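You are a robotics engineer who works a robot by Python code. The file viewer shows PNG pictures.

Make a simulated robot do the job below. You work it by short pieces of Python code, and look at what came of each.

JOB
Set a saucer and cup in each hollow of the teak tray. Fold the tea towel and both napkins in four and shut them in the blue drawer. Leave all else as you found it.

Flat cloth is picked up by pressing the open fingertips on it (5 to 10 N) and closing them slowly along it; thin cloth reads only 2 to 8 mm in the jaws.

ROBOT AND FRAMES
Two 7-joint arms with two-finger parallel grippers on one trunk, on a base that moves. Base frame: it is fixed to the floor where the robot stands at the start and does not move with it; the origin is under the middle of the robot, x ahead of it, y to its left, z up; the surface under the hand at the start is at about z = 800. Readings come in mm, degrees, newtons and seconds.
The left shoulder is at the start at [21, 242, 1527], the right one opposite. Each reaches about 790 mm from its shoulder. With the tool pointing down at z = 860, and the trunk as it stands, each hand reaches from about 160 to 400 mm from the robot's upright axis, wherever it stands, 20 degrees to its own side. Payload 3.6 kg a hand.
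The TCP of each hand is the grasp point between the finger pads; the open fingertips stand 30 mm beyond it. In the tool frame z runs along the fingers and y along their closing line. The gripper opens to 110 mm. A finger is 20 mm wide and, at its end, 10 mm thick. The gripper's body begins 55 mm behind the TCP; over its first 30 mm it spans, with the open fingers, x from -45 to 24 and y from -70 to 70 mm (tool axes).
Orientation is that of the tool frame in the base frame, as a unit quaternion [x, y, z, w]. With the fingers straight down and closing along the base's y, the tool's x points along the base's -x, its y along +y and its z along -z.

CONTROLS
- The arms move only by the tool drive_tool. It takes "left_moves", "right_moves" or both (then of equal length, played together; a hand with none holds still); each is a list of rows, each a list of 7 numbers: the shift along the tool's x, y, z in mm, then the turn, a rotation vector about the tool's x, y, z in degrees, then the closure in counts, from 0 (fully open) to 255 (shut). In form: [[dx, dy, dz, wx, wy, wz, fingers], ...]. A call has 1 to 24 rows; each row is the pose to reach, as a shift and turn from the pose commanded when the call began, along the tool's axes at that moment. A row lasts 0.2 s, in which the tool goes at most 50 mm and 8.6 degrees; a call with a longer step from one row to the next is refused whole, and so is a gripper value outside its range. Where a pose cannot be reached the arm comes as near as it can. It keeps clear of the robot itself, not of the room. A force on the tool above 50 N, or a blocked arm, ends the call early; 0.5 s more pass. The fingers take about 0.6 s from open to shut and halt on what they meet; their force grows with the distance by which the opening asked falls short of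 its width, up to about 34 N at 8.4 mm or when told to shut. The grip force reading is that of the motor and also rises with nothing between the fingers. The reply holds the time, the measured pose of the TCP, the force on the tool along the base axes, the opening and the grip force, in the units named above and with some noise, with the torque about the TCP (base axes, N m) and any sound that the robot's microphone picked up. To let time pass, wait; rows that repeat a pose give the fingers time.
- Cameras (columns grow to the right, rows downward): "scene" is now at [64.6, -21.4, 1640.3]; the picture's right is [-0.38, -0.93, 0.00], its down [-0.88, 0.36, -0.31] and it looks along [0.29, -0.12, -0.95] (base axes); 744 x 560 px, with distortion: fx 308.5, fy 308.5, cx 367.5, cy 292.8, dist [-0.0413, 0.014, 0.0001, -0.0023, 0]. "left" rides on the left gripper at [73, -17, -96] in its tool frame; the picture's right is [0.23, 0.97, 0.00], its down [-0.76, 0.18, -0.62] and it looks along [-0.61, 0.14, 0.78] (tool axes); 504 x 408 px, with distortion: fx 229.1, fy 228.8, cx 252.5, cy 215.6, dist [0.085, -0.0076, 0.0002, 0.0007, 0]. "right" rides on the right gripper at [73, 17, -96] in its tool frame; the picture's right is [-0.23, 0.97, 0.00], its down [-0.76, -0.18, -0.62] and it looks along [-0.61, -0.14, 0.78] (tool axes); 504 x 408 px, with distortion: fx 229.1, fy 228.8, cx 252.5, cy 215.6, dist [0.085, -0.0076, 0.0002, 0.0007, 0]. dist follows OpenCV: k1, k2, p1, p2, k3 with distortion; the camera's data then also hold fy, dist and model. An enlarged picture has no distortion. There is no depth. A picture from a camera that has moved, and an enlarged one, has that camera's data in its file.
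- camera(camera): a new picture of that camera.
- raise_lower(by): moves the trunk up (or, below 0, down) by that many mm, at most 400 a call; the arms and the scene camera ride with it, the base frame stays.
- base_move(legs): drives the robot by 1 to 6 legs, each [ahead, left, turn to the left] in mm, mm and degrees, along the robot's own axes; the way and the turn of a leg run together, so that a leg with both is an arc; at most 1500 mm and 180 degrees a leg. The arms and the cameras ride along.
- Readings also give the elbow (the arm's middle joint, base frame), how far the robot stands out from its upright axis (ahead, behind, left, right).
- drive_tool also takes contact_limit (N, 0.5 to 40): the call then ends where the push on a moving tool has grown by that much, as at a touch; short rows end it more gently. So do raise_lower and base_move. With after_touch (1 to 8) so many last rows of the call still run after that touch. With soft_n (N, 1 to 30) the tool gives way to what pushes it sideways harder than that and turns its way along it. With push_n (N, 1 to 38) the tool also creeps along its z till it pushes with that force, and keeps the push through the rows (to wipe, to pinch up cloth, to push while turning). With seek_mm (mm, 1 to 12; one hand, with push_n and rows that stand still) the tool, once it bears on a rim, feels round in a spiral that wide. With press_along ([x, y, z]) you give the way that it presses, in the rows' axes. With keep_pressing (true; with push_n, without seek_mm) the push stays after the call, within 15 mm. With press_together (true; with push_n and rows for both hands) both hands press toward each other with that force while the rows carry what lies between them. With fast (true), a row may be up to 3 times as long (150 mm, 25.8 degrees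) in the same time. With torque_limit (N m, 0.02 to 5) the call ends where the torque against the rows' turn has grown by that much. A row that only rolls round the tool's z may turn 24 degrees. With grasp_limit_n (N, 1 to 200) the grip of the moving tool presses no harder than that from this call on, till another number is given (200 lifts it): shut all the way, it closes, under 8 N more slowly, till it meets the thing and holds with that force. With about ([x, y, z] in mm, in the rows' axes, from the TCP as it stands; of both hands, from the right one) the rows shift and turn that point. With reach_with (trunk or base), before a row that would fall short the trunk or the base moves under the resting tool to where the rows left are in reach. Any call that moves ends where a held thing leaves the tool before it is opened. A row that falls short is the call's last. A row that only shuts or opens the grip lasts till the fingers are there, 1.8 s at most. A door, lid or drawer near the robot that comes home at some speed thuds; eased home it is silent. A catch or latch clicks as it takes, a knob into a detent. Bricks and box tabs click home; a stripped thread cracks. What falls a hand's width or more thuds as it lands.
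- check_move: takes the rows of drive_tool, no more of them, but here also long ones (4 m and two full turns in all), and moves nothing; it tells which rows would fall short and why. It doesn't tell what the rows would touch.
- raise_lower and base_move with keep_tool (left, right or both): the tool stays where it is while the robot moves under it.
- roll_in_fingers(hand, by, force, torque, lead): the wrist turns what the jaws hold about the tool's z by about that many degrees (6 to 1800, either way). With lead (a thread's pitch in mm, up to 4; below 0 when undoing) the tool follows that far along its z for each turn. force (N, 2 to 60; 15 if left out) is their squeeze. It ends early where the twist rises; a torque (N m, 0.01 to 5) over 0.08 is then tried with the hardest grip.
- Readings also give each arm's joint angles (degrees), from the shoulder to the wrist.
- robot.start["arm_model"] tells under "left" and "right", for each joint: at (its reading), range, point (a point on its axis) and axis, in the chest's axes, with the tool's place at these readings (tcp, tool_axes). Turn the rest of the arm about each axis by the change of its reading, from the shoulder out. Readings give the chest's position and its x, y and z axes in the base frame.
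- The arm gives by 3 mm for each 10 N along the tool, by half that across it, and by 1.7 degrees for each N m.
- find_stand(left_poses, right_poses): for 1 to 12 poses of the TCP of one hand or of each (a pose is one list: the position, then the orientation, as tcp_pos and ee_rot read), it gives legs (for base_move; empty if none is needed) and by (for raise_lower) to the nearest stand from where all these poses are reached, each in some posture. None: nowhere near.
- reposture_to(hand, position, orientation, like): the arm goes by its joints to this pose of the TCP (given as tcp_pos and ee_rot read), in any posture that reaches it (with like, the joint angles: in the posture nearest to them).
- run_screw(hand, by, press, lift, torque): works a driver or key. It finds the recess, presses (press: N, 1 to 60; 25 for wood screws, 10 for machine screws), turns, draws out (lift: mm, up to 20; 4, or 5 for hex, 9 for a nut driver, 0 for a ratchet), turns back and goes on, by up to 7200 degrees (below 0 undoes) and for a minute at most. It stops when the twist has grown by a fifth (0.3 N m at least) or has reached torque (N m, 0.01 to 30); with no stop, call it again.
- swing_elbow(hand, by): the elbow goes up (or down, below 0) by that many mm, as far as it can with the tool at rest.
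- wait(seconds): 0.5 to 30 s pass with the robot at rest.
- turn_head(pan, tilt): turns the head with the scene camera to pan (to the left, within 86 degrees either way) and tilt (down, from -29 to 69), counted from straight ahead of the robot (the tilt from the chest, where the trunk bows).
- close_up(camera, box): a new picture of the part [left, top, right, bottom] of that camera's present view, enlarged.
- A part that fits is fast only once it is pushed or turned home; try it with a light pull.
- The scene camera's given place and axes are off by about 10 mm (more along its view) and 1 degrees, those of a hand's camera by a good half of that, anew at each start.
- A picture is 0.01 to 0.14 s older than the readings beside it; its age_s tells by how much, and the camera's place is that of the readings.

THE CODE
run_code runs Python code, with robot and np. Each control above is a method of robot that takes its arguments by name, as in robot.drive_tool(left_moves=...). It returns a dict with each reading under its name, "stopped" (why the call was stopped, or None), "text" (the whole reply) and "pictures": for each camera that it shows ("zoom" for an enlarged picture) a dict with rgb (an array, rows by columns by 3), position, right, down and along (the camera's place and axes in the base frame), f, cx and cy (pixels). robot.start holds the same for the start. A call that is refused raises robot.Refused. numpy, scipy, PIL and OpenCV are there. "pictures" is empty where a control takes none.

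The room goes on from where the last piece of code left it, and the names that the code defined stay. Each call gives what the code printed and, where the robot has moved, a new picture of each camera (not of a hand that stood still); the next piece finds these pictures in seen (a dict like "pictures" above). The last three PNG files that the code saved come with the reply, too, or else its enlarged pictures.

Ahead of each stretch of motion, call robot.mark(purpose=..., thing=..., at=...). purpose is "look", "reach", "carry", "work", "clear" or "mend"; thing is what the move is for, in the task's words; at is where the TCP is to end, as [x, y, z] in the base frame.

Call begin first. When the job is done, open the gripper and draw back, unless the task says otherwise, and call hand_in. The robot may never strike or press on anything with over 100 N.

Request:
begin()

```text
The code runs in /workdir/runs/start0.
time_s: 0.0
left_tcp_pos: [278.9, 72.1, 943.3]
left_ee_rot: [0.004, 1.0, -0.001, 0.001]
left_force: [0.0, 0.0, 0.0]
left_wrist_torque: [0.0, 0.0, 0.0]
left_opening: 110.0
left_finger_force: 0.2
left_joint angles: [-1.2, -2.6, -29.6, 79.2, 25.5, -94.7, 58.2]
left_elbow: [39.0, 213.1, 1215.9]
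right_tcp_pos: [343.0, -229.3, 882.2]
right_ee_rot: [0.001, 1.0, -0.002, -0.001]
right_force: [0.0, 0.0, 0.0]
right_wrist_torque: [0.0, 0.0, 0.0]
right_opening: 110.0
right_finger_force: 0.1
right_joint angles: [9.9, 7.0, -17.3, 56.0, 31.5, -75.2, 32.6]
right_elbow: [100.9, -271.1, 1226.1]
trunk travel left (down, up): [-640.0, 123.0]
robot x, y, heading: [0.9, -2.0, -0.0]
stands out: [400.0, 280.0, 300.0, 330.0]
chest position: [1.5, -0.1, 1527.1]
chest axes: [[1.0, 0.0, -0.0038], [0.0, 1.0, 0.0001], [0.0038, -0.0001, 1.0]]
head pan, tilt: [-22.0, 71.7]
at 0 s; pictures: scene, right, left
```

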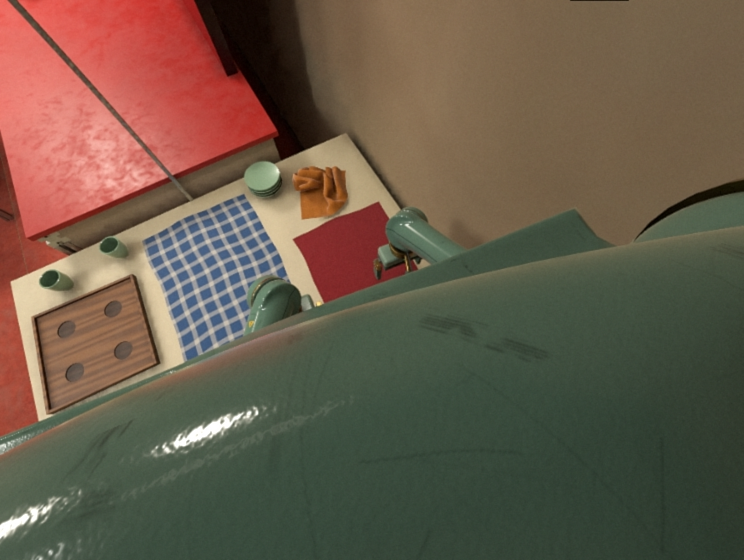

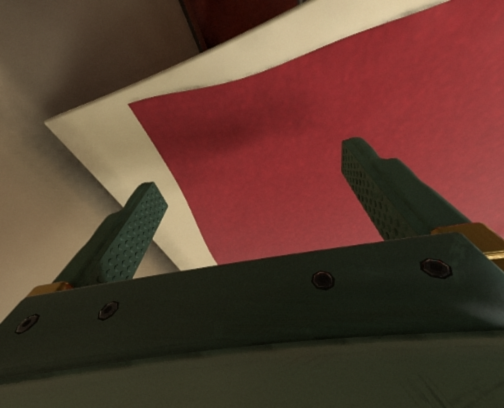

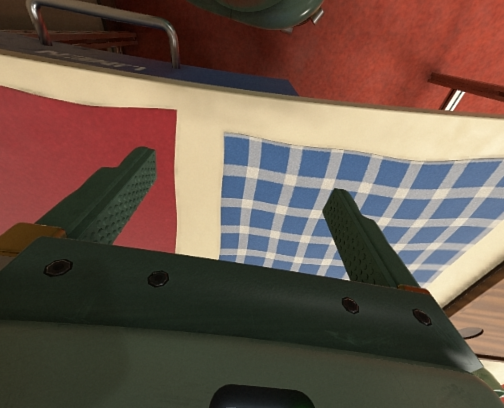

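```python
import json
for k,v in robot.start.items():
    if k=='pictures':
        for c,p in v.items():
            print(c,{kk:(vv if kk!='rgb' else vv.shape) for kk,vv in p.items()})
    else: print(k, v)
from PIL import Image
r=robot.close_up(camera='scene', box=[0,200,220,420])
Image.fromarray(r['pictures']['zoom']['rgb']).save('a.png')
print({kk:(vv if kk!='rgb' else vv.shape) for kk,vv in r['pictures']['zoom'].items()})
r=robot.close_up(camera='scene', box=[220,120,440,330])
Image.fromarray(r['pictures']['zoom']['rgb']).save('b.png')
```

```text
stopped None
text time_s: 0.0
left_tcp_pos: [278.9, 72.1, 943.3]
left_ee_rot: [0.004, 1.0, -0.001, 0.001]
left_force: [0.0, 0.0, 0.0]
left_wrist_torque: [0.0, 0.0, 0.0]
left_opening: 110.0
left_finger_force: 0.2
left_joint angles: [-1.2, -2.6, -29.6, 79.2, 25.5, -94.7, 58.2]
left_elbow: [39.0, 213.1, 1215.9]
right_tcp_pos: [343.0, -229.3, 882.2]
right_ee_rot: [0.001, 1.0, -0.002, -0.001]
right_force: [0.0, 0.0, 0.0]
right_wrist_torque: [0.0, 0.0, 0.0]
right_opening: 110.0
right_finger_force: 0.1
right_joint angles: [9.9, 7.0, -17.3, 56.0, 31.5, -75.2, 32.6]
right_elbow: [100.9, -271.1, 1226.1]
trunk travel left (down, up): [-640.0, 123.0]
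robot x, y, heading: [0.9, -2.0, -0.0]
stands out: [400.0, 280.0, 300.0, 330.0]
chest position: [1.5, -0.1, 1527.1]
chest axes: [[1.0, 0.0, -0.0038], [0.0, 1.0, 0.0001], [0.0038, -0.0001, 1.0]]
head pan, tilt: [-22.0, 71.7]
time_s 0.0
left_tcp_pos [278.9, 72.1, 943.3]
left_ee_rot [0.004, 1.0, -0.001, 0.001]
left_force [0.0, 0.0, 0.0]
left_wrist_torque [0.0, 0.0, 0.0]
left_opening 110.0
left_finger_force 0.2
left_joint angles [-1.2, -2.6, -29.6, 79.2, 25.5, -94.7, 58.2]
left_elbow [39.0, 213.1, 1215.9]
right_tcp_pos [343.0, -229.3, 882.2]
right_ee_rot [0.001, 1.0, -0.002, -0.001]
right_force [0.0, 0.0, 0.0]
right_wrist_torque [0.0, 0.0, 0.0]
right_opening 110.0
right_finger_force 0.1
right_joint angles [9.9, 7.0, -17.3, 56.0, 31.5, -75.2, 32.6]
right_elbow [100.9, -271.1, 1226.1]
trunk travel left (down, up) [-640.0, 123.0]
robot x, y, heading [0.9, -2.0, -0.0]
stands out [400.0, 280.0, 300.0, 330.0]
chest position [1.5, -0.1, 1527.1]
chest axes [[1.0, 0.0, -0.0038], [0.0, 1.0, 0.0001], [0.0038, -0.0001, 1.0]]
head pan, tilt [-22.0, 71.7]
scene {'position': array([  64.6,  -21.4, 1640.3]), 'right': array([-0.3754, -0.9269,  0.    ]), 'down': array([-0.8799,  0.3564, -0.3144]), 'along': array([ 0.2914, -0.118 , -0.9493]), 'f': 308.5, 'cx': 367.5, 'cy': 292.8, 'fy': 308.5, 'dist': array([-0.0413,  0.014 ,  0.0001, -0.0023,  0.    ]), 'model': 'radial', 'age_s': 0.033, 'rgb': (560, 744, 3)}
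right {'position': array([ 270.4, -211.8,  978.1]), 'right': array([ 0.2276,  0.9737, -0.0035]), 'down': array([ 0.7626, -0.176 ,  0.6226]), 'along': array([ 0.6055, -0.1444, -0.7826]), 'f': 229.1, 'cx': 252.5, 'cy': 215.6, 'fy': 228.8, 'dist': array([ 0.085 , -0.0076,  0.0002,  0.0007,  0.    ]), 'model': 'radial', 'age_s': 0.031, 'rgb': (408, 504, 3)}
left {'position': array([ 205.9,   55. , 1038.7]), 'right': array([-2.223e-01,  9.750e-01, -6.000e-04]), 'down': array([0.7621, 0.1741, 0.6236]), 'along': array([ 0.6081,  0.1382, -0.7818]), 'f': 229.1, 'cx': 252.5, 'cy': 215.6, 'fy': 228.8, 'dist': array([ 0.085 , -0.0076,  0.0002,  0.0007,  0.    ]), 'model': 'radial', 'age_s': 0.031, 'rgb': (408, 504, 3)}
arm_model {'left': {'at': [-1.22, -2.64, -29.56, 79.18, 25.5, -94.72, 58.23], 'range': [[-66.0, 170.0], [-23.0, 147.0], [-147.0, 147.0], [2.0, 144.0], [-164.0, 164.0], [-164.0, 164.0], [-172.0, 172.0]], 'point': [[19.6, 173.8, 0.2], [19.6, 241.8, 0.2], [17.7, 237.5, -93.2], [38.5, 213.1, -311.2], [111.5, 169.0, -356.7], [278.1, 72.5, -392.6], [278.4, 72.5, -447.6]], 'axis': [[0.0, -1.0, 0.0001], [0.9998, 0.0, -0.021], [0.021, 0.0461, 0.9987], [-0.4924, -0.8689, 0.0504], [-0.8507, 0.4927, 0.1832], [-0.7418, -0.4503, 0.497], [-0.0053, 0.0016, 1.0]], 'slides': [False, False, False, False, False, False, False], 'tcp': [279.1, 72.2, -582.6], 'tool_axes': [[-1.0, 0.0065, -0.0053], [0.0065, 1.0, -0.0016], [0.0053, -0.0016, -1.0]]}, 'right': {'at': [9.92, 7.04, -17.31, 56.02, 31.46, -75.23, 32.64], 'range': [[-66.0, 170.0], [-23.0, 147.0], [-147.0, 147.0], [2.0, 144.0], [-164.0, 164.0], [-164.0, 164.0], [-172.0, 172.0]], 'point': [[19.6, -173.6, 0.3], [19.6, -241.6, 0.3], [35.7, -253.1, -91.2], [100.7, -271.2, -301.0], [170.5, -262.8, -367.2], [343.0, -228.2, -453.3], [343.2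, -228.5, -508.3]], 'axis': [[0.0, -1.0, 0.0001], [-0.985, 0.0, -0.1724], [0.1711, -0.1225, -0.9776], [0.2729, -0.9475, 0.1665], [0.8807, 0.1763, -0.4397], [0.4671, -0.7322, -0.4957], [0.0028, -0.0043, -1.0]], 'slides': [False, False, False, False, False, False, False], 'tcp': [343.5, -229.0, -643.3], 'tool_axes': [[-1.0, 0.0019, -0.0028], [0.0019, 1.0, -0.0043], [0.0028, -0.0043, -1.0]]}}
{'position': array([  64.6,  -21.4, 1640.3]), 'right': array([-0.3754, -0.9269,  0.    ]), 'down': array([-0.8799,  0.3564, -0.3144]), 'along': array([ 0.2914, -0.118 , -0.9493]), 'f': 771.8, 'cx': 999.5, 'cy': 238.2, 'age_s': 0.033, 'rgb': (564, 744, 3)}
at 0 s; pictures: a.png, b.png
```

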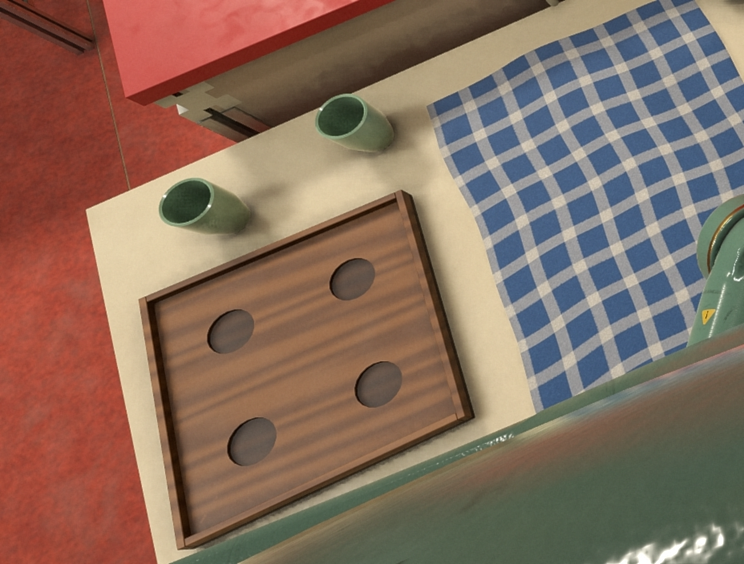

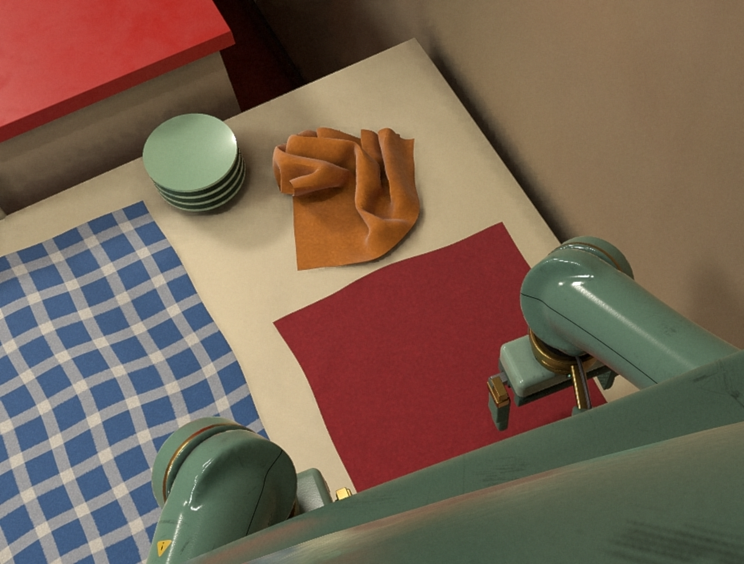

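```python
import numpy as np, cv2
from PIL import Image
from scipy.spatial.transform import Rotation as Rot
np.set_printoptions(precision=1,suppress=True,linewidth=160)
def Kd(p):
    K=np.array([[p['f'],0,p['cx']],[0,p.get('fy',p['f']),p['cy']],[0,0,1.]])
    d=np.array(p.get('dist',np.zeros(5)),float)
    return K,d
def Rm(p):
    R=np.array([p['right'],p['down'],p['along']],float)
    u,s,vt=np.linalg.svd(R); return u@vt
def ray(p,uv):
    K,d=Kd(p)
    n=cv2.undistortPointsIter(np.array(uv,float).reshape(-1,1,2),K,d,None,None,(cv2.TERM_CRITERIA_COUNT|cv2.TERM_CRITERIA_EPS,50,1e-9)).reshape(-1,2)
    v=np.c_[n,np.ones(len(n))]@Rm(p)
    return v/np.linalg.norm(v,axis=1)[:,None]
def onz(p,uv,z):
    v=ray(p,uv); o=np.array(p['position'],float)
    t=(z-o[2])/v[:,2]
    P=o+v*t[:,None]
    return P[0] if np.ndim(uv)==1 else P
def onplane(p,uv,p0,n):
    v=ray(p,uv); o=np.array(p['position'],float); n=np.array(n,float)
    t=((np.array(p0)-o)@n)/(v@n)
    P=o+v*t[:,None]
    return P[0] if np.ndim(uv)==1 else P
def proj(p,P):
    P=np.array(P,float); one=P.ndim==1
    c=(P.reshape(-1,3)-np.array(p['position']))@Rm(p).T
    K,d=Kd(p)
    z=np.where(c[:,2]>1e-3,c[:,2],np.nan)
    x=c[:,0]/z;y=c[:,1]/z;r2=x*x+y*y
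    r2=np.where(r2>4.5,np.nan,r2)
    k=1+d[0]*r2+d[1]*r2**2+d[4]*r2**3
    xd=x*k+2*d[2]*x*y+d[3]*(r2+2*x*x); yd=y*k+d[2]*(r2+2*y*y)+2*d[3]*x*y
    uv=np.c_[K[0,0]*xd+K[0,2],K[1,1]*yd+K[1,2]]
    return uv[0] if one else uv
def tri(obs):
    A=np.zeros((3,3));b=np.zeros(3)
    for p,uv in obs:
        v=ray(p,uv)[0];M=np.eye(3)-np.outer(v,v);A+=M;b+=M@np.array(p['position'])
    X=np.linalg.solve(A,b)
    return X,[float(np.linalg.norm(np.cross(X-np.array(p['position']),ray(p,uv)[0]))) for p,uv in obs]
def ortho(p,xr,yr,z,s=1.0,grid=50,name=None):
    # top view: up = +x, left = +y
    xs=np.arange(xr[1],xr[0],-1/s); ys=np.arange(yr[1],yr[0],-1/s)
    X,Y=np.meshgrid(xs,ys,indexing='ij')
    uv=proj(p,np.c_[X.ravel(),Y.ravel(),np.full(X.size,z)])
    uv=np.nan_to_num(uv,nan=-10).astype(np.float32).reshape(X.shape+(2,))
    im=cv2.remap(np.ascontiguousarray(p['rgb']),uv[...,0],uv[...,1],cv2.INTER_CUBIC)
    if grid:
        ov=im.copy()
        for x in range(int(np.ceil(xr[0]/grid))*grid,int(xr[1])+1,grid):
            r=int(round((xr[1]-x)*s)); cv2.line(ov,(0,r),(im.shape[1],r),(255,255,0),1)
        for y in range(int(np.ceil(yr[0]/grid))*grid,int(yr[1])+1,grid):
            c=int(round((yr[1]-y)*s)); cv2.line(ov,(c,0),(c,im.shape[0]),(255,255,0),1)
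        im=cv2.addWeighted(ov,0.3,im,0.7,0)
        for x in range(int(np.ceil(xr[0]/grid))*grid,int(xr[1])+1,grid):
            r=int(round((xr[1]-x)*s)); cv2.putText(im,str(x),(2,r-2),0,0.35,(255,255,255),1)
        for y in range(int(np.ceil(yr[0]/grid))*grid,int(yr[1])+1,grid):
            c=int(round((yr[1]-y)*s)); cv2.putText(im,str(y),(c+2,10),0,0.35,(255,255,255),1)
    if name: Image.fromarray(im).save(name)
    return im
def save(p,name,s=1):
    im=p['rgb'] if isinstance(p,dict) else p
    if s!=1: im=cv2.resize(np.ascontiguousarray(im),None,fx=s,fy=s,interpolation=cv2.INTER_CUBIC)
    Image.fromarray(im).save(name)
def zoom(cam,box,name=None):
    p=robot.close_up(camera=cam,box=[int(b) for b in box])['pictures']['zoom']
    if name: save(p,name)
    return p
def cam(c): return robot.camera(camera=c)['pictures'][c]
S0=robot.start['pictures']
z0a=zoom('scene',[0,200,220,420]); z0b=zoom('scene',[220,120,440,330])
zl=zoom('left',[0,0,300,140],'zl.png')
robot.mark(purpose='look',thing='cups',at=[278.9,72.1,943.3])
r=robot.turn_head(pan=15,tilt=42)
print(r['text'])
P1=cam('scene')
```

```text
time_s: 1.4
left_tcp_pos: [278.9, 72.1, 943.3]
left_ee_rot: [0.004, 1.0, -0.001, 0.001]
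left_force: [0.0, 0.0, 0.0]
left_wrist_torque: [0.0, -0.01, 0.0]
left_opening: 110.0
left_finger_force: 0.1
left_joint angles: [-1.2, -2.6, -29.6, 79.2, 25.5, -94.7, 58.2]
left_elbow: [39.0, 213.1, 1215.9]
right_tcp_pos: [343.0, -229.2, 882.1]
right_ee_rot: [0.001, 1.0, -0.002, -0.001]
right_force: [-0.1, 0.1, -0.1]
right_wrist_torque: [-0.02, -0.01, 0.0]
right_opening: 110.0
right_finger_force: 0.1
right_joint angles: [9.9, 7.0, -17.3, 56.0, 31.5, -75.2, 32.6]
right_elbow: [100.9, -271.1, 1226.1]
trunk travel left (down, up): [-640.0, 123.0]
robot x, y, heading: [0.9, -2.0, -0.0]
stands out: [400.0, 280.0, 300.0, 330.0]
chest position: [1.5, -0.1, 1527.1]
chest axes: [[1.0, 0.0, -0.0038], [0.0, 1.0, 0.0001], [0.0038, -0.0001, 1.0]]
head pan, tilt: [14.9, 42.0]
at 1 s; pictures: scene, zl.png
```

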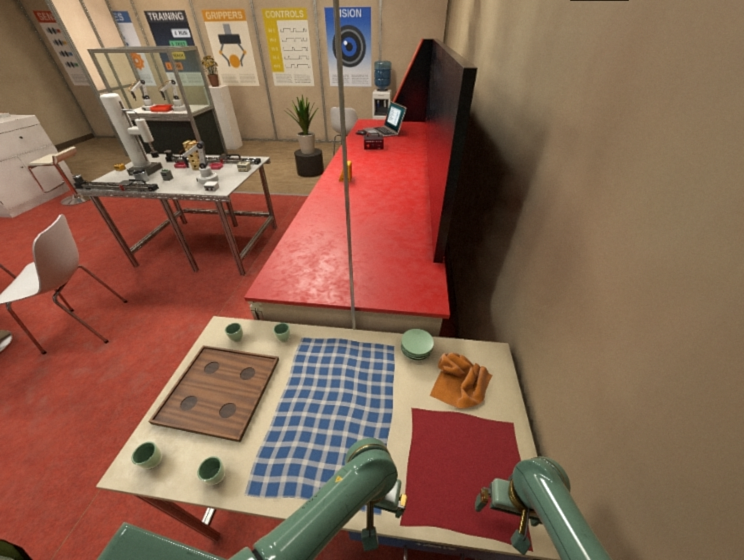

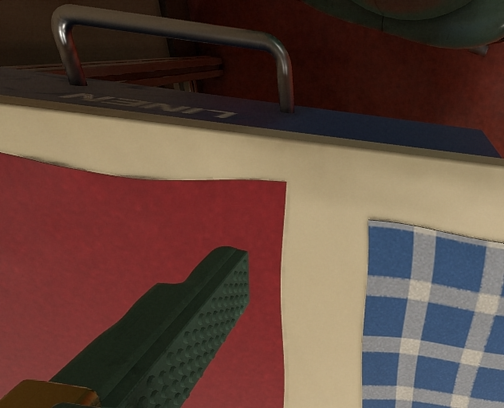

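```python
print({k:v for k,v in P1.items() if k!='rgb'})
z1=zoom('scene',[90,290,560,560])
ortho(z1,(150,900),(-420,850),800,s=1.0,name='o1.png')
z1a=zoom('scene',[110,400,270,520],'a.png')
z1b=zoom('scene',[380,315,510,415],'b.png')
```

```text
{'position': array([ 103.6,   24.3, 1680.4]), 'right': array([ 0.3, -1. , -0. ]), 'down': array([-0.6, -0.2, -0.7]), 'along': array([ 0.7,  0.2, -0.7]), 'f': 308.5, 'cx': 367.5, 'cy': 292.8, 'fy': 308.5, 'dist': array([-0.,  0.,  0., -0.,  0.]), 'model': 'radial', 'age_s': 0.034}
at 1 s; pictures: o1.png, a.png, b.png
```

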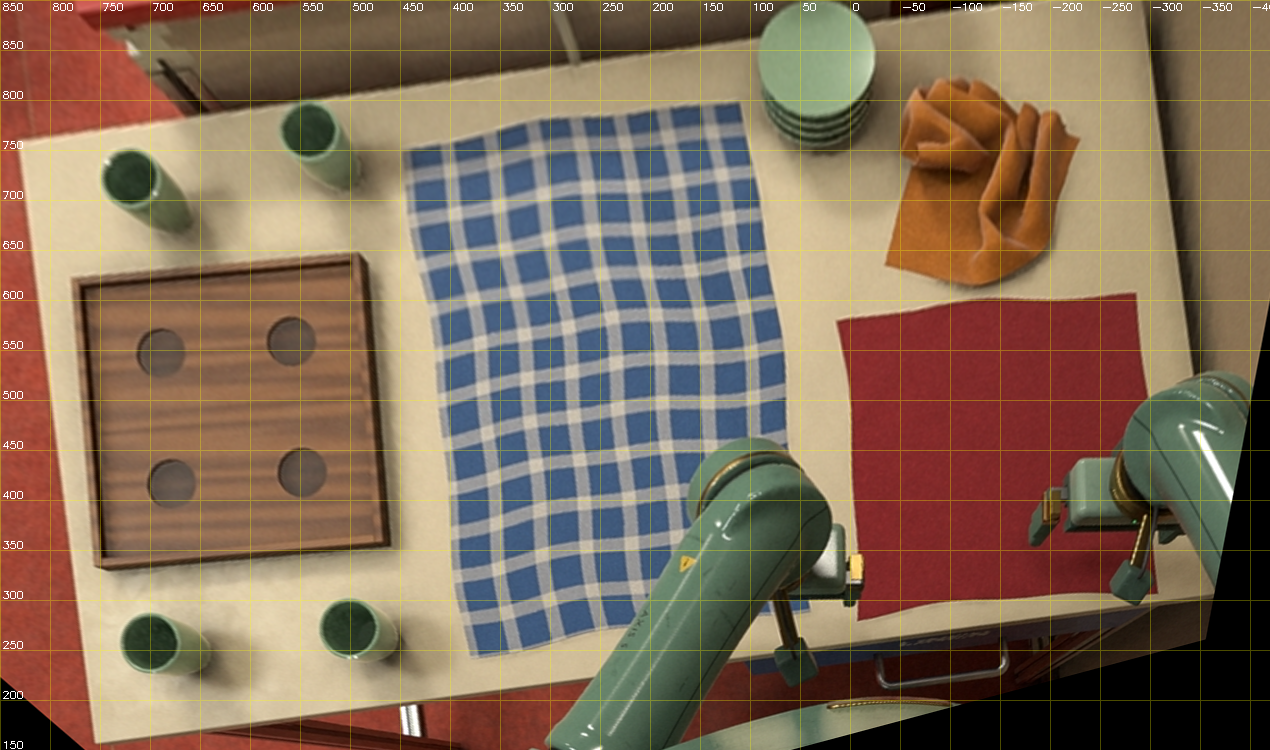

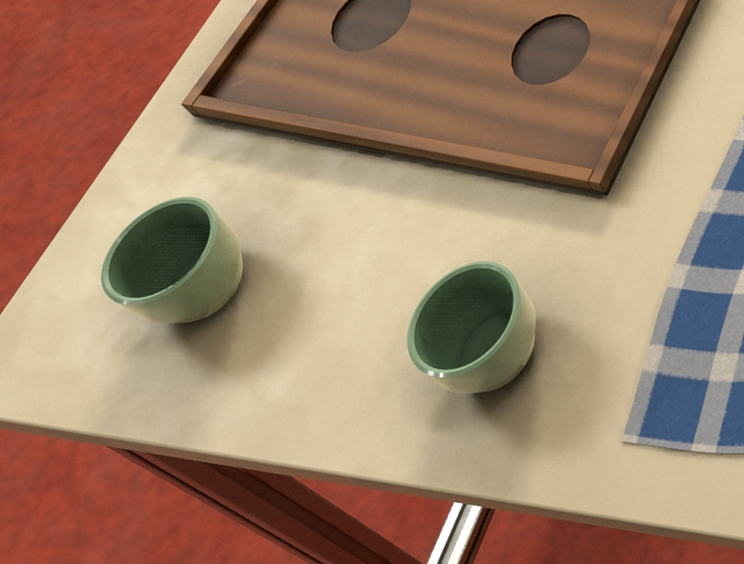

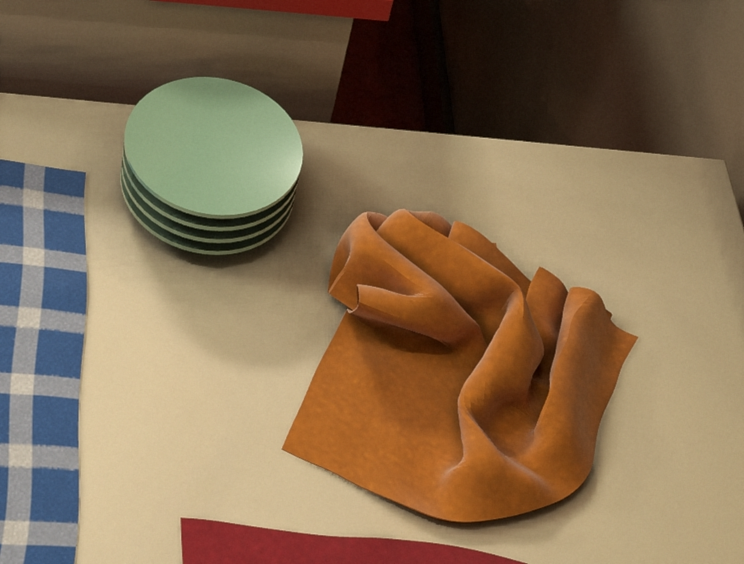

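```python
z1s=zoom('scene',[390,320,450,365],'a.png')
z1d=zoom('scene',[320,470,560,560],'b.png')
zl2=zoom('left',[150,0,504,200],'c.png')
```

```text
at 1 s; pictures: a.png, b.png, c.png
```

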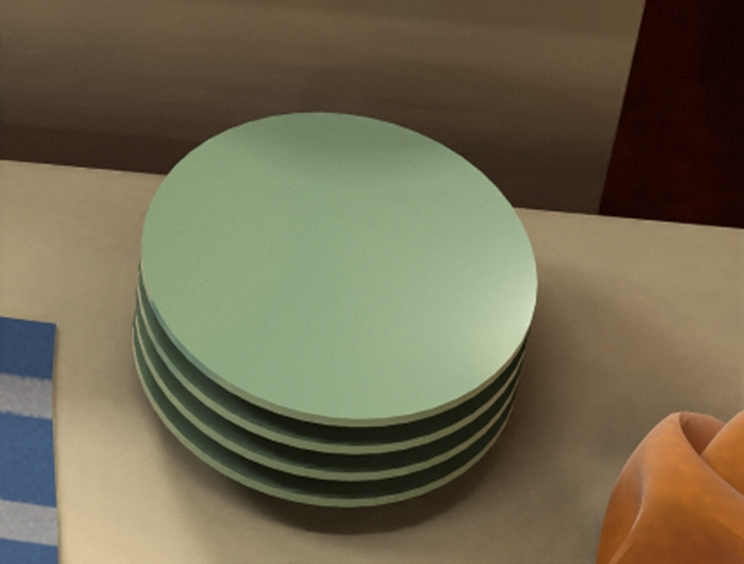

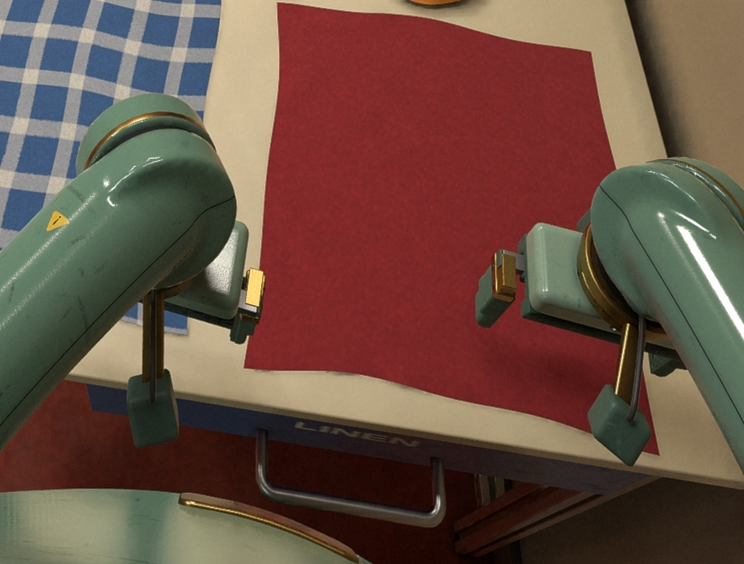

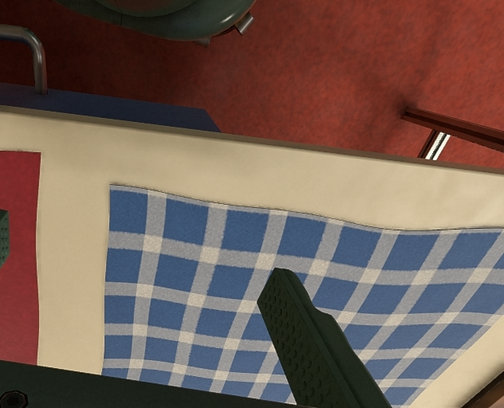

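```python
print('red NL',tri([(z1d,(244,368)),(zl,(286,182))]))
print('blue NR',tri([(z1d,(187,334)),(zl,(369,220))]))
print('handle L base',tri([(z1d,(262,431)),(zl,(288,111))]))
print('handle R base',tri([(z1d,(437,459)),(zl,(77,84))]))
print('handle L corner',tri([(z1d,(265,490)),(zl,(277,45))]))
print('handle R corner',tri([(z1d,(436,519)),(zl,(64,14))]))
print('drawer bottom L',tri([(z1d,(91,410)),(zl,(478,129))]))
print('red NR',tri([(z1d,(659,455)),(S0['right'],(129,103))]))
for nm,uv in [('redNL',(286,182)),('blueNR',(369,220))]: print(nm,onz(zl,uv,800))
print(onz(z1d,(244,368),800),onz(z1d,(187,334),800),onz(z1d,(659,455),800),onz(S0['right'],(129,103),800), onz(S0['right'],(46,122),800))
print('blue NL',tri([(z1a,(623,441)),(S0['left'],(503,160))]))
# saucer ellipse
def fitcirc(P):
    A=np.c_[2*P[:,0],2*P[:,1],np.ones(len(P))]; s=np.linalg.lstsq(A,(P[:,:2]**2).sum(1),rcond=None)[0]
    R=np.sqrt(s[2]+s[0]**2+s[1]**2); return s[:2],R,np.abs(np.linalg.norm(P[:,:2]-s[:2],axis=1)-R).max()
top=[(142,240),(165,175),(230,128),(320,112),(420,134),(490,182),(537,280),(520,345),(450,402),(360,419),(270,405),(190,355),(150,295)]
for z in (840,850,860,870):
    print(z,fitcirc(onz(z1s,top,z)))
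# near-edge points of the four rims
for uv in [(360,419),(360,427),(358,447),(358,454),(356,473),(356,481),(354,500),(354,507)]:
    print(uv, onplane(z1s,uv,onz(z1s,(360,419),855),[1,0,0]))
```

```text
red NL (array([284.3,  -7.4, 783.7]), [2.437312421729627, 2.437312421729556])
blue NR (array([289. ,  41.9, 804. ]), [3.2273087270929333, 3.2273087270929235])
handle L base (array([269.7, -35.6, 661.6]), [1.8857602758521308, 1.8857602758520549])
handle R base (array([ 283.5, -175.3,  686.2]), [0.3520806221671634, 0.35208062216722236])
handle L corner (array([231.7, -44.4, 660.9]), [0.3549017502984109, 0.354901750298414])
handle R corner (array([ 246.2, -176.7,  680.5]), [0.6779709865395289, 0.6779709865395214])
drawer bottom L (array([244. , 108.2, 685.8]), [3.6851971322551886, 3.685197132255218])
red NR (array([ 290.8, -286.5,  845.2]), [6.182664732603241, 6.182664732603323])
redNL [281.4  -2.4 800. ]
blueNR [291.8  44.7 800. ]
[278.9  -8.  800. ] [288.6  39.  800. ] [ 306.3 -307.9  800. ] [ 291.3 -305.6  800. ] [ 291.4 -369.3  800. ]
blue NL (array([261.5, 399.1, 745.1]), [11.970029930444541, 11.970029930444516])
840 (array([808.4,  32.8]), np.float64(55.39321138931688), np.float64(0.4998145468171771))
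850 (array([800. ,  32.7]), np.float64(54.734082267586444), np.float64(0.49386720568882225))
860 (array([791.6,  32.6]), np.float64(54.07495314587498), np.float64(0.4879198645765257))
870 (array([783.2,  32.5]), np.float64(53.415824024150346), np.float64(0.48197252345296704))
(360, 419) [743.6  19.2 855. ]
(360, 427) [743.6  18.8 851.6]
(358, 447) [743.6  18.4 843. ]
(358, 454) [743.6  18.  840. ]
(356, 473) [743.6  17.6 831.6]
(356, 481) [743.6  17.3 828.1]
(354, 500) [743.6  16.9 819.6]
(354, 507) [743.6  16.5 816.5]
at 1 s; pictures: none, as the robot has not moved
```

```python
for z in (0,100,200,300,500,700): print(z,onz(zl2,(165,40),z),onz(zl2,(255,5),z),onz(zl2,(70,2),z))
print('leg foot',onz(zl2,(403,115),0),onz(z1d,(456,548),0))
def Rdown(yaw=0,pitch=0,roll=0):
    # yaw: turn about base z of the standard down pose (camera toward the robot); pitch>0: fingers lean forward (along the yawed x)
    R0=np.array([[-1,0,0],[0,1,0],[0,0,-1.]])
    return (Rot.from_euler('z',yaw,degrees=True)*Rot.from_euler('y',-pitch,degrees=True)*Rot.from_euler('x',roll,degrees=True)).as_matrix()@R0
def pose(p,R): return [float(x) for x in p]+[float(x) for x in Rot.from_matrix(R).as_quat()]
def fs(l=None,r=None):
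    kw={}
    if l: kw['left_poses']=l
    if r: kw['right_poses']=r
    try:
        o=robot.find_stand(**kw); return o['text']
    except Exception as e: return str(e)
print(fs(l=[pose((795,33,880),Rdown(0))]))
print(fs(r=[pose((795,33,880),Rdown(0))]))
print(fs(l=[pose((795,33,880),Rdown(0)),pose((540,680,850),Rdown(0)),pose((420,680,850),Rdown(0))]))
print(fs(l=[pose((600,242,850),Rdown(0))]))
print(fs(l=[pose((650,242,850),Rdown(0))]))
print(fs(l=[pose((700,242,850),Rdown(0))]))
print(fs(l=[pose((500,242,200),Rdown(0))]))
print(fs(l=[pose((500,242,400),Rdown(0))]))
```

```text
0 [212.7  86.2   0. ] [107.  268.9   0. ] [ 194.7 -138.5    0. ]
100 [212.   83.2 100. ] [116.6 248.3 100. ] [ 195.8 -119.9  100. ]
200 [211.4  80.2 200. ] [126.1 227.7 200. ] [ 196.9 -101.3  200. ]
300 [210.7  77.1 300. ] [135.6 207.1 300. ] [197.9 -82.7 300. ]
500 [209.4  71.1 500. ] [154.6 165.9 500. ] [200.1 -45.4 500. ]
700 [208.1  65.1 700. ] [173.7 124.7 700. ] [202.3  -8.2 700. ]
leg foot [224.8 739.7   0. ] [ 322.5 -339.8    0. ]
legs: [[75.0, 0.0, 0.0], [0.0, 0.0, -60.0]]
by: -400.0
legs: [[75.0, 0.0, 0.0], [0.0, 0.0, 60.0]]
by: -400.0
legs: [[150.0, 225.0, 0.0], [0.0, 0.0, -60.0]]
by: -300.0
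legs: []
by: -500.0
legs: []
by: -600.0
legs: [[75.0, 0.0, 0.0], [0.0, 0.0, -15.0]]
by: -400.0
legs: None
by: None
legs: []
by: -600.0
at 1 s; pictures: scene
```

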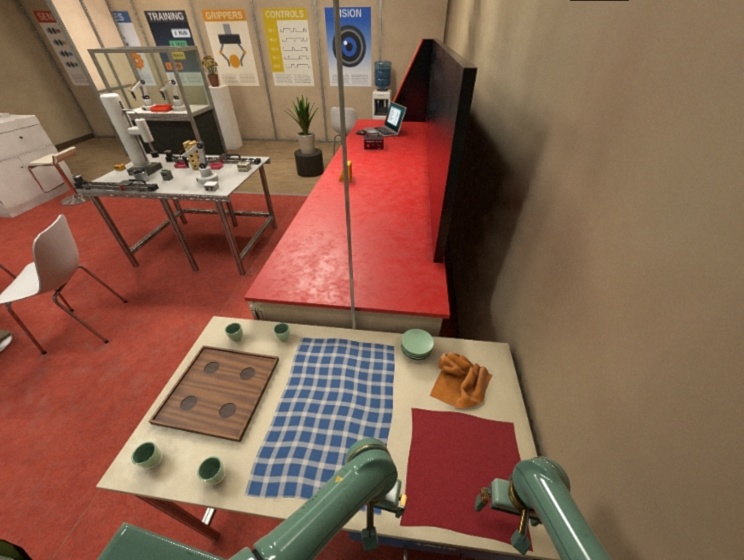

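```python
from scipy.optimize import least_squares
AM=robot.start['arm_model']
def fk(h,q,full=False):
    m=AM[h];R=np.eye(3);t=np.zeros(3);pts=[];axs=[]
    for i in range(7):
        a=np.array(m['axis'][i]);a=a/np.linalg.norm(a);p=np.array(m['point'][i])
        pts.append(R@p+t);axs.append(R@a)
        th=np.radians(q[i]-m['at'][i]);Kx=np.array([[0,-a[2],a[1]],[a[2],0,-a[0]],[-a[1],a[0],0]])
        Ri=np.eye(3)+np.sin(th)*Kx+(1-np.cos(th))*Kx@Kx
        t=R@(p-Ri@p)+t;R=R@Ri
    T=np.array(m['tool_axes']).T
    u,s,vt=np.linalg.svd(T);T=u@vt
    P=R@np.array(m['tcp'])+t
    return (P,R@T,np.array(pts),np.array(axs)) if full else (P,R@T)
def ik(h,P,R,q0,chest,iters=80,wq=0.0):
    # chest=(pos,Rc)
    Pc=chest[1].T@(np.array(P,float)-chest[0]);Rc=chest[1].T@R
    rg=np.array(AM[h]['range']);q=np.array(q0,float)
    for it in range(iters):
        p,r,pts,axs=fk(h,q,True)
        e=np.r_[Pc-p,200*Rot.from_matrix(Rc@r.T).as_rotvec()]
        if np.linalg.norm(e)<0.3: break
        J=np.vstack([np.cross(axs,p-pts).T,200*axs.T])
        n=np.linalg.norm(e)
        if n>60:e=e*60/n
        w=np.ones(7)
        for k in range(3):
            Jw=J*w; dq=w*(Jw.T@np.linalg.solve(Jw@Jw.T+100*np.eye(6),e))
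            qn=q+np.degrees(dq);bad=(qn<rg[:,0]+2)|(qn>rg[:,1]-2)
            if not (bad&(w>0)).any():break
            w[bad]=0
        q=np.clip(q+np.degrees(dq),rg[:,0]+2,rg[:,1]-2)
    p,r,pts,axs=fk(h,q,True)
    err=np.linalg.norm(np.r_[Pc-p,200*Rot.from_matrix(Rc@r.T).as_rotvec()])
    return q,err,pts@chest[1].T+chest[0]
def chest_at(x,y,hd,z=1527.1): return (np.array([x,y,z],float),Rot.from_euler('z',hd,degrees=True).as_matrix())
TA=7.5
eu=np.array([np.cos(np.radians(TA)),np.sin(np.radians(TA)),0]);ev=np.array([-eu[1],eu[0],0]);ez=np.array([0,0,1.])
def W(u,v,z): return u*eu+v*ev+z*ez
def UV(P): P=np.array(P,float); return np.stack([P@eu,P@ev,P[...,2]],-1)
st=robot.start
print(fk('left',st['left_joint angles']))
for by in (-300,-400,-500,-550,-600,-640):
    pass
for x in (590,610,630,660,680): print(x,fs(l=[pose((x,242,850),Rdown(0))]).replace('\n',' '))
for z in (700,600,500,450,350,300,250): print(z,fs(l=[pose((400,242,z),Rdown(0))]).replace('\n',' '))
P1b=cam('scene')
save(np.hstack([P1['rgb'][300:,:200],P1b['rgb'][300:,:200]]),'a.png',2)
zoom('scene',[420,180,744,560],'b.png');
```

```text
(array([ 279.3,   72.3, -582.5]), array([[-1.,  0.,  0.],
       [ 0.,  1., -0.],
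       [-0., -0., -1.]]))
590 legs: [] by: -500.0
610 legs: [] by: -500.0
630 legs: [[75.0, 0.0, 0.0]] by: -400.0
660 legs: [[0.0, 0.0, -15.0]] by: -500.0
680 legs: [[75.0, 0.0, 0.0], [0.0, 0.0, -15.0]] by: -400.0
700 legs: [] by: -300.0
600 legs: [] by: -400.0
500 legs: [] by: -500.0
450 legs: [] by: -500.0
350 legs: [] by: -600.0
300 legs: [] by: -600.0
250 legs: [] by: -600.0
at 1 s; pictures: scene, a.png, b.png
```

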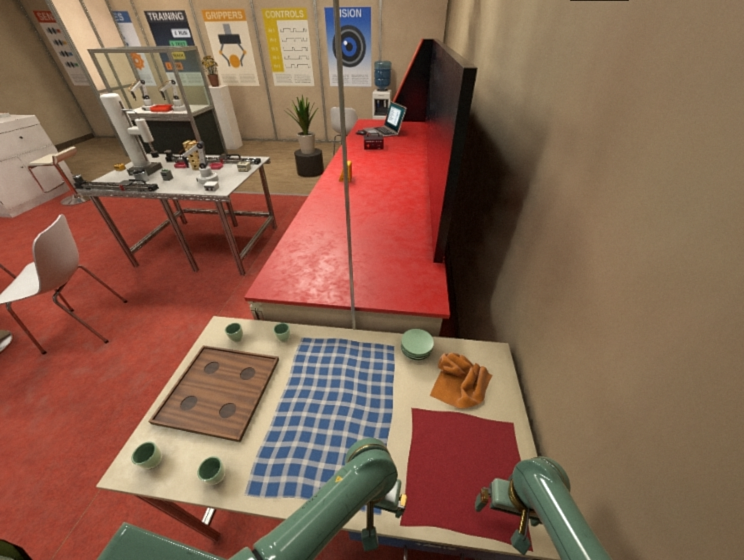

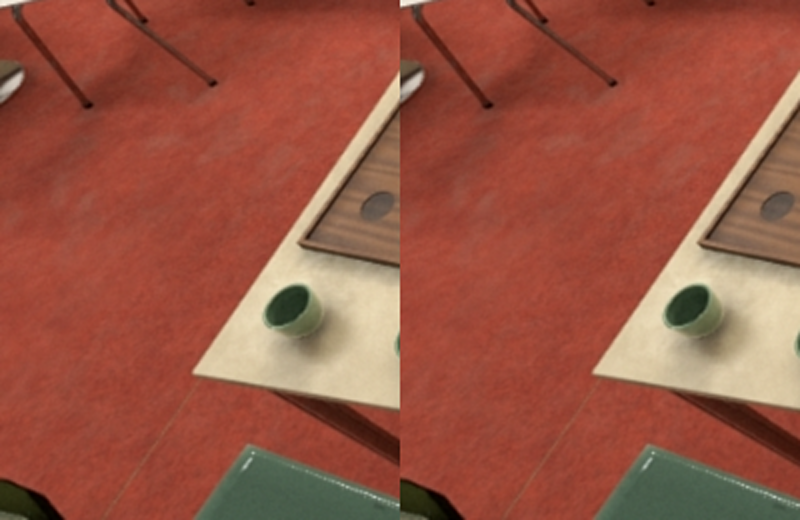

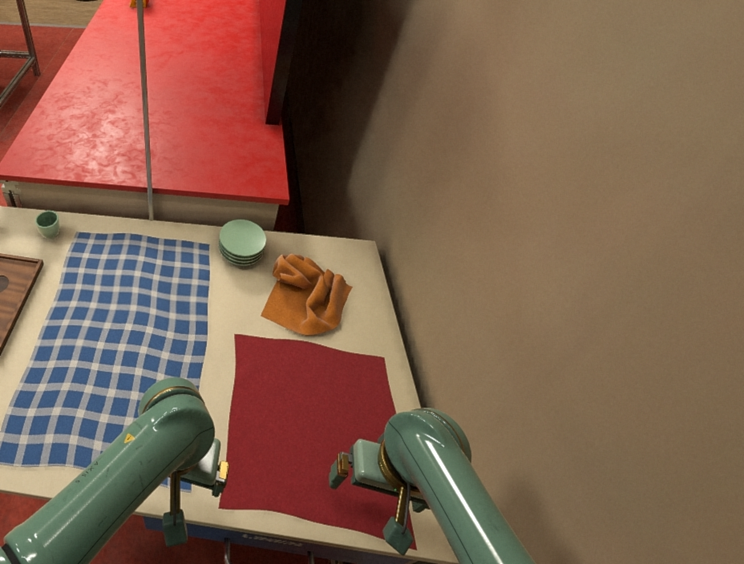

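```python
qL=np.array(st['left_joint angles']);qR=np.array(st['right_joint angles'])
def stand(u0,v0,th,by): 
    p=W(u0,v0,0);return chest_at(p[0],p[1],TA+th,1527.1+by)
for th in (40,50,60):
  for by in (-300,-350):
    for u0 in (20,40,60):
        v0=-71+242*np.cos(np.radians(th))-20*np.sin(np.radians(th))
        ch=stand(u0,v0,th,by)
        q,e,pts=ik('right',W(792,-71,842),Rdown(TA+10),qR,ch,200)
        print(th,by,u0,round(v0),q,round(e,1),UV(pts[3]))
# cups and hollows
zt=zoom('scene',[140,335,300,450],'a.png')
zc=zoom('scene',[215,310,305,350],'b.png')
ortho(zt,(300,680),(430,810),810,s=2.0,name='c.png');
```

```text
40 -300 20 102 [ 52.4  37.2   6.1  23.2  44.3 -93.7  21.7] 24.8 [ 476.5  -80.3 1100. ]
40 -300 40 102 [ 54.2  37.7   2.6  19.5  47.3 -94.6  21.9] 9.3 [ 499.7  -78.4 1107.2]
40 -300 60 102 [  47.2   37.7    4.6   30.2   53.1 -103.1   28.1] 0.2 [ 507.4  -89.7 1082. ]
40 -350 20 102 [ 60.9  38.9   2.   18.4  46.6 -99.8  23.4] 12.8 [ 489.8  -76.4 1085. ]
40 -350 40 102 [  57.6   39.1    1.8   23.2   51.7 -105.8   27.4] 0.1 [ 505.5  -81.2 1072.6]
40 -350 60 102 [  45.    38.3    8.9   42.8   59.3 -119.    37.6] 0.2 [ 503.7  -98.4 1026.6]
50 -300 20 69 [ 54.2  46.4   3.1  11.1  49.7 -90.5  19.2] 2.9 [ 514.3  -71.  1126.1]
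50 -300 40 69 [  35.8   45.2   12.4   36.9   59.6 -106.3   32.5] 0.1 [ 506.7 -102.  1069.6]
50 -300 60 69 [  26.5   43.7   17.4   49.9   64.6 -113.6   39.7] 0.2 [ 506.8 -119.5 1043.5]
50 -350 20 69 [  45.2   47.6    9.9   32.5   59.3 -111.3   33. ] 0.1 [ 504.1  -93.6 1052.2]
50 -350 40 69 [  34.3   46.2   16.4   47.4   66.  -120.8   41.7] 0.1 [ 505.6 -111.  1019.7]
50 -350 60 69 [  26.9   44.5   20.9   57.7   71.1 -127.6   48.4] 0.0 [ 509.4 -123.1  998. ]
60 -300 20 33 [  24.2   52.2   20.2   37.9   65.7 -105.3   34.3] 0.1 [ 508.  -110.6 1071.4]
60 -300 40 33 [  14.3   49.9   25.9   50.6   70.4 -111.6   41.7] 0.2 [ 509.4 -131.6 1048.7]
60 -300 60 33 [   7.4   47.7   29.8   60.    73.7 -116.1   47.3] 0.0 [ 512.8 -147.2 1032.9]
60 -350 20 33 [  21.5   53.7   24.5   48.1   72.5 -118.9   43.8] 0.1 [ 507.4 -123.3 1024.2]
60 -350 40 33 [  13.6   51.4   29.7   58.3   77.1 -124.6   50.5] 0.0 [ 512.  -138.9 1005.2]
60 -350 60 33 [   7.5   49.2   33.6   66.8   81.2 -129.4   56.3] 0.1 [ 517.2 -151.9  990.3]
at 1 s; pictures: a.png, b.png, c.png
```

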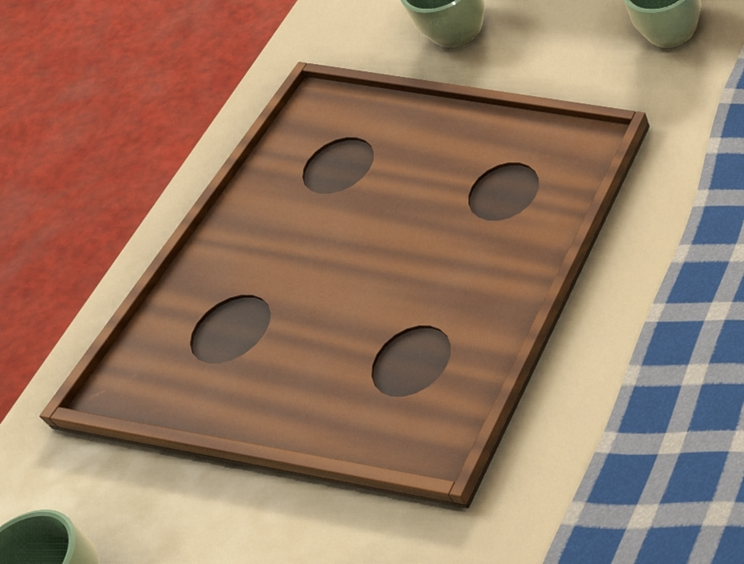

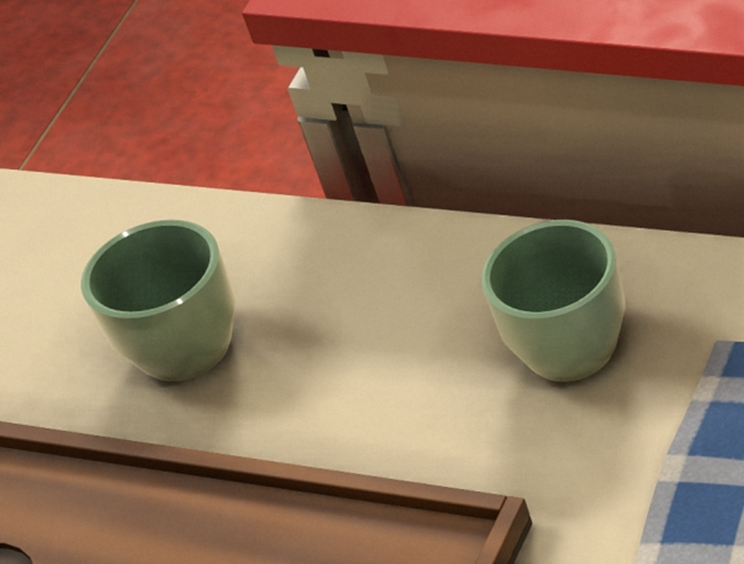

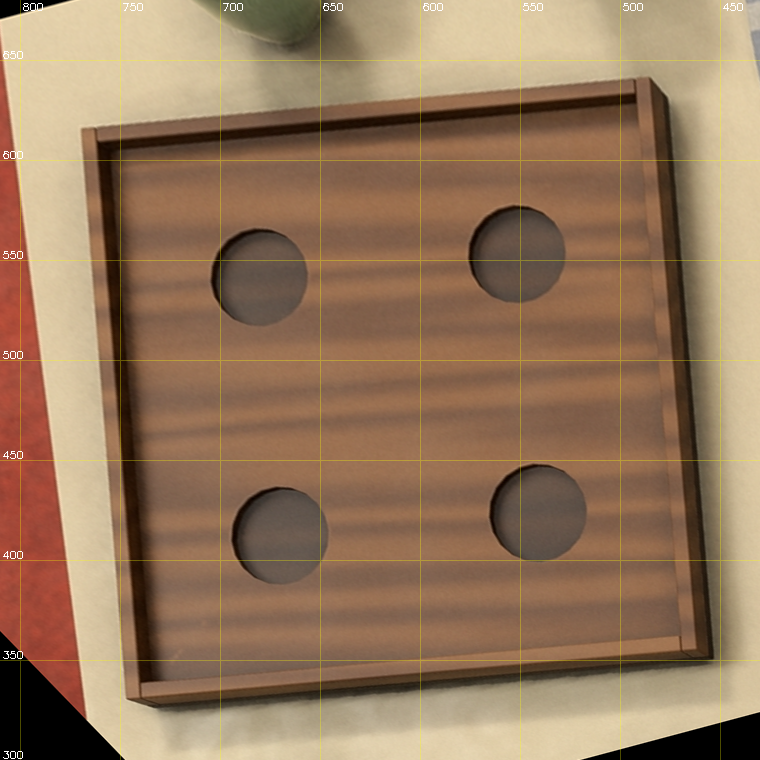

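```python
ST=dict(r)
def upd(o):
    global ST
    if 'left_tcp_pos' in o: ST=o
    return o
def cur(h): return np.array(ST[h+'_tcp_pos'],float),Rot.from_quat(ST[h+'_ee_rot']).as_matrix()
def chest(): 
    A=np.array(ST['chest axes']).T;u,s,vt=np.linalg.svd(A);return np.array(ST['chest position'],float),u@vt
G={'left':0,'right':0}
def show(o=None,hs=('left','right')):
    o=o or ST
    print('t',o['time_s'],'stopped',o['stopped'],'base',o['robot x, y, heading'],'chestz',o['chest position'][2],'out',o['stands out'])
    for h in hs:
        P=np.array(o[h+'_tcp_pos']);R=Rot.from_quat(o[h+'_ee_rot']).as_matrix()
        print(' ',h,P,'uv',UV(P),'yaw %.1f'%np.degrees(np.arctan2(-R[0,1],R[1,1])),'zax',np.round(R[:,2]*100),'F',o[h+'_force'],'T',o[h+'_wrist_torque'],'open',o[h+'_opening'],'gf',o[h+'_finger_force'],'\n     q',o[h+'_joint angles'],'elb uv',UV(o[h+'_elbow']))
    known=('time_s','left_','right_','trunk travel','robot x','stands out','chest ','head pan')
    ex=[l for l in o['text'].split('\n') if not l.startswith(known)]
    if ex: print('  >>',' | '.join(ex))
def dense(P0,R0,g0,wps,rnd=25):
    # wps: list of (P,R,g); corners rounded
    Ps=[np.array(P0,float)];Rs=[R0];gs=[g0]
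    for w in wps:
        Ps.append(np.array(w[0],float) if w[0] is not None else Ps[-1]);Rs.append(w[1] if len(w)>1 and w[1] is not None else Rs[-1]);gs.append(w[2] if len(w)>2 and w[2] is not None else gs[-1])
    return Ps,Rs,gs
def sample(Ps,Rs,gs,s):
    i=min(int(s),len(Ps)-2);f=s-i
    rv=Rot.from_matrix(Rs[i].T@Rs[i+1]).as_rotvec()
    return Ps[i]*(1-f)+Ps[i+1]*f,Rs[i]@Rot.from_rotvec(rv*f).as_matrix(),gs[i]*(1-f)+gs[i+1]*f
def plan(paths,v=40,w=7.5,n=None,ease=True,start=None):
    # paths: {hand: waypoints}, same number of waypoints for both hands; v mm/row (number or per segment)
    D={h:dense(*(start[h] if start else cur(h)),G[h],wp) for h,wp in paths.items()}
    ns=len(next(iter(D.values()))[0])-1
    vs=[v]*ns if np.isscalar(v) else list(v)
    c=[max(max(np.linalg.norm(d[0][i+1]-d[0][i])/vs[i],np.degrees(Rot.from_matrix(d[1][i].T@d[1][i+1]).magnitude())/w,abs(d[2][i+1]-d[2][i])/90.,1e-3) for d in D.values()) for i in range(ns)]
    C=np.r_[0,np.cumsum(c)];T=C[-1]
    N=n or max(1,int(np.ceil(T+(1 if ease and T>2 else 0))))
    if ease and N>2:
        wts=np.ones(N);wts[0]=0.55;wts[-1]=0.45
    else: wts=np.ones(N)
    ts=np.cumsum(wts)/wts.sum()*T
    ss=np.interp(ts,C,np.arange(ns+1))
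    return {h:[sample(*d,s) for s in ss] for h,d in D.items()}
def torows(seq,P0,R0):
    return [[float(x) for x in R0.T@(P-P0)]+[float(x) for x in np.degrees(Rot.from_matrix(R0.T@R).as_rotvec())]+[int(round(np.clip(g,0,255)))] for P,R,g in seq]
def check(paths,**k):
    S=plan(paths,**k);kw={}
    for h,s in S.items():
        idx=np.unique(np.linspace(0,len(s)-1,min(24,len(s))).round().astype(int))
        kw[h+'_moves']=torows([s[i] for i in idx],*cur(h))
    t=robot.check_move(**kw)['text'];print(len(s),'rows:',t);return t
def runseq(S,**kw):
    N=len(next(iter(S.values())));base={h:cur(h) for h in S};i=0
    nch=int(np.ceil(N/24));sz=int(np.ceil(N/nch))
    while i<N:
        j=min(N,i+sz)
        o=upd(robot.drive_tool(**{h+'_moves':torows(s[i:j],*base[h]) for h,s in S.items()},**kw))
        for h,s in S.items(): G[h]=s[j-1][2]
        if o['stopped']: break
        base={h:cur(h) for h in S};i=j
    return o
def go(paths,v=40,w=7.5,n=None,ease=True,hold=0,start=None,**kw):
    S=plan(paths,v=v,w=w,n=n,ease=ease,start=start)
    for h in S: S[h]+= [S[h][-1]]*hold
    o=runseq(S,**kw)
    show(o,tuple(paths));return o
def mark(p,t,at): robot.mark(purpose=p,thing=t,at=[float(round(x,1)) for x in at])
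paths={'left':[((285,110,985),Rdown(-55))],'right':[((340,-229,985),Rdown(-45))]}
check(paths)
```

```text
9 rows: every row is in reach
at 1 s; pictures: scene
```

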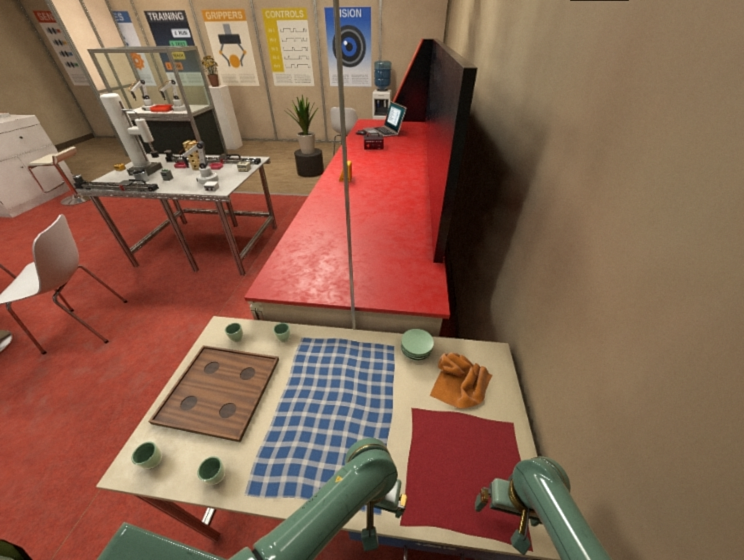

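```python
LOG=[]
def snap(tag,cams=('scene','left','right')):
    d={'tag':tag,'st':{k:v for k,v in ST.items() if k not in('pictures','text')}}
    for c in cams:
        d[c]=cam(c)
        if c!='scene': d[c+'_z']=zoom(c,[0,0,504,300])
    LOG.append(d);return d
A0=snap('start')
fR=zoom('right',[100,110,420,270]);fL=zoom('left',[100,110,420,270])
A0['zr']=zoom('right',[20,20,260,200])
mark('reach','saucers',(340,-229,985))
o=go(paths)
A1=snap('lifted')
save(A1['left'],'a.png',1.5);save(A1['right'],'b.png',1.5)
```

```text
t 3.6 stopped None base [0.9, -2.0, -0.0] chestz 1527.1 out [400.0, 280.0, 360.0, 300.0]
  left [284.4 110.4 985. ] uv [296.4  72.3 985. ] yaw -54.8 zax [   0.   -0. -100.] F [-0.1, -0.1, 0.1] T [0.01, -0.01, 0.0] open 110.0 gf 0.1 
     q [2.6, 11.2, -38.8, 92.2, 43.4, -105.1, 16.8] elb uv [  93.7  275.2 1219.1]
  right [ 340.  -229.1  985. ] uv [ 307.2 -271.5  985. ] yaw -44.9 zax [   0.    0. -100.] F [0.3, -0.1, 0.2] T [0.02, 0.04, -0.01] open 110.0 gf 0.0 
     q [0.7, -4.6, 3.0, 87.3, 29.0, -105.8, 75.7] elb uv [  24.  -223.  1216.9]
  >> left joints allow a turn about the tool's z of: [220.0, -60.0] | right joints allow a turn about the tool's z of: [0.0, -290.0]
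at 4 s; pictures: scene, right, left, a.png, b.png
```

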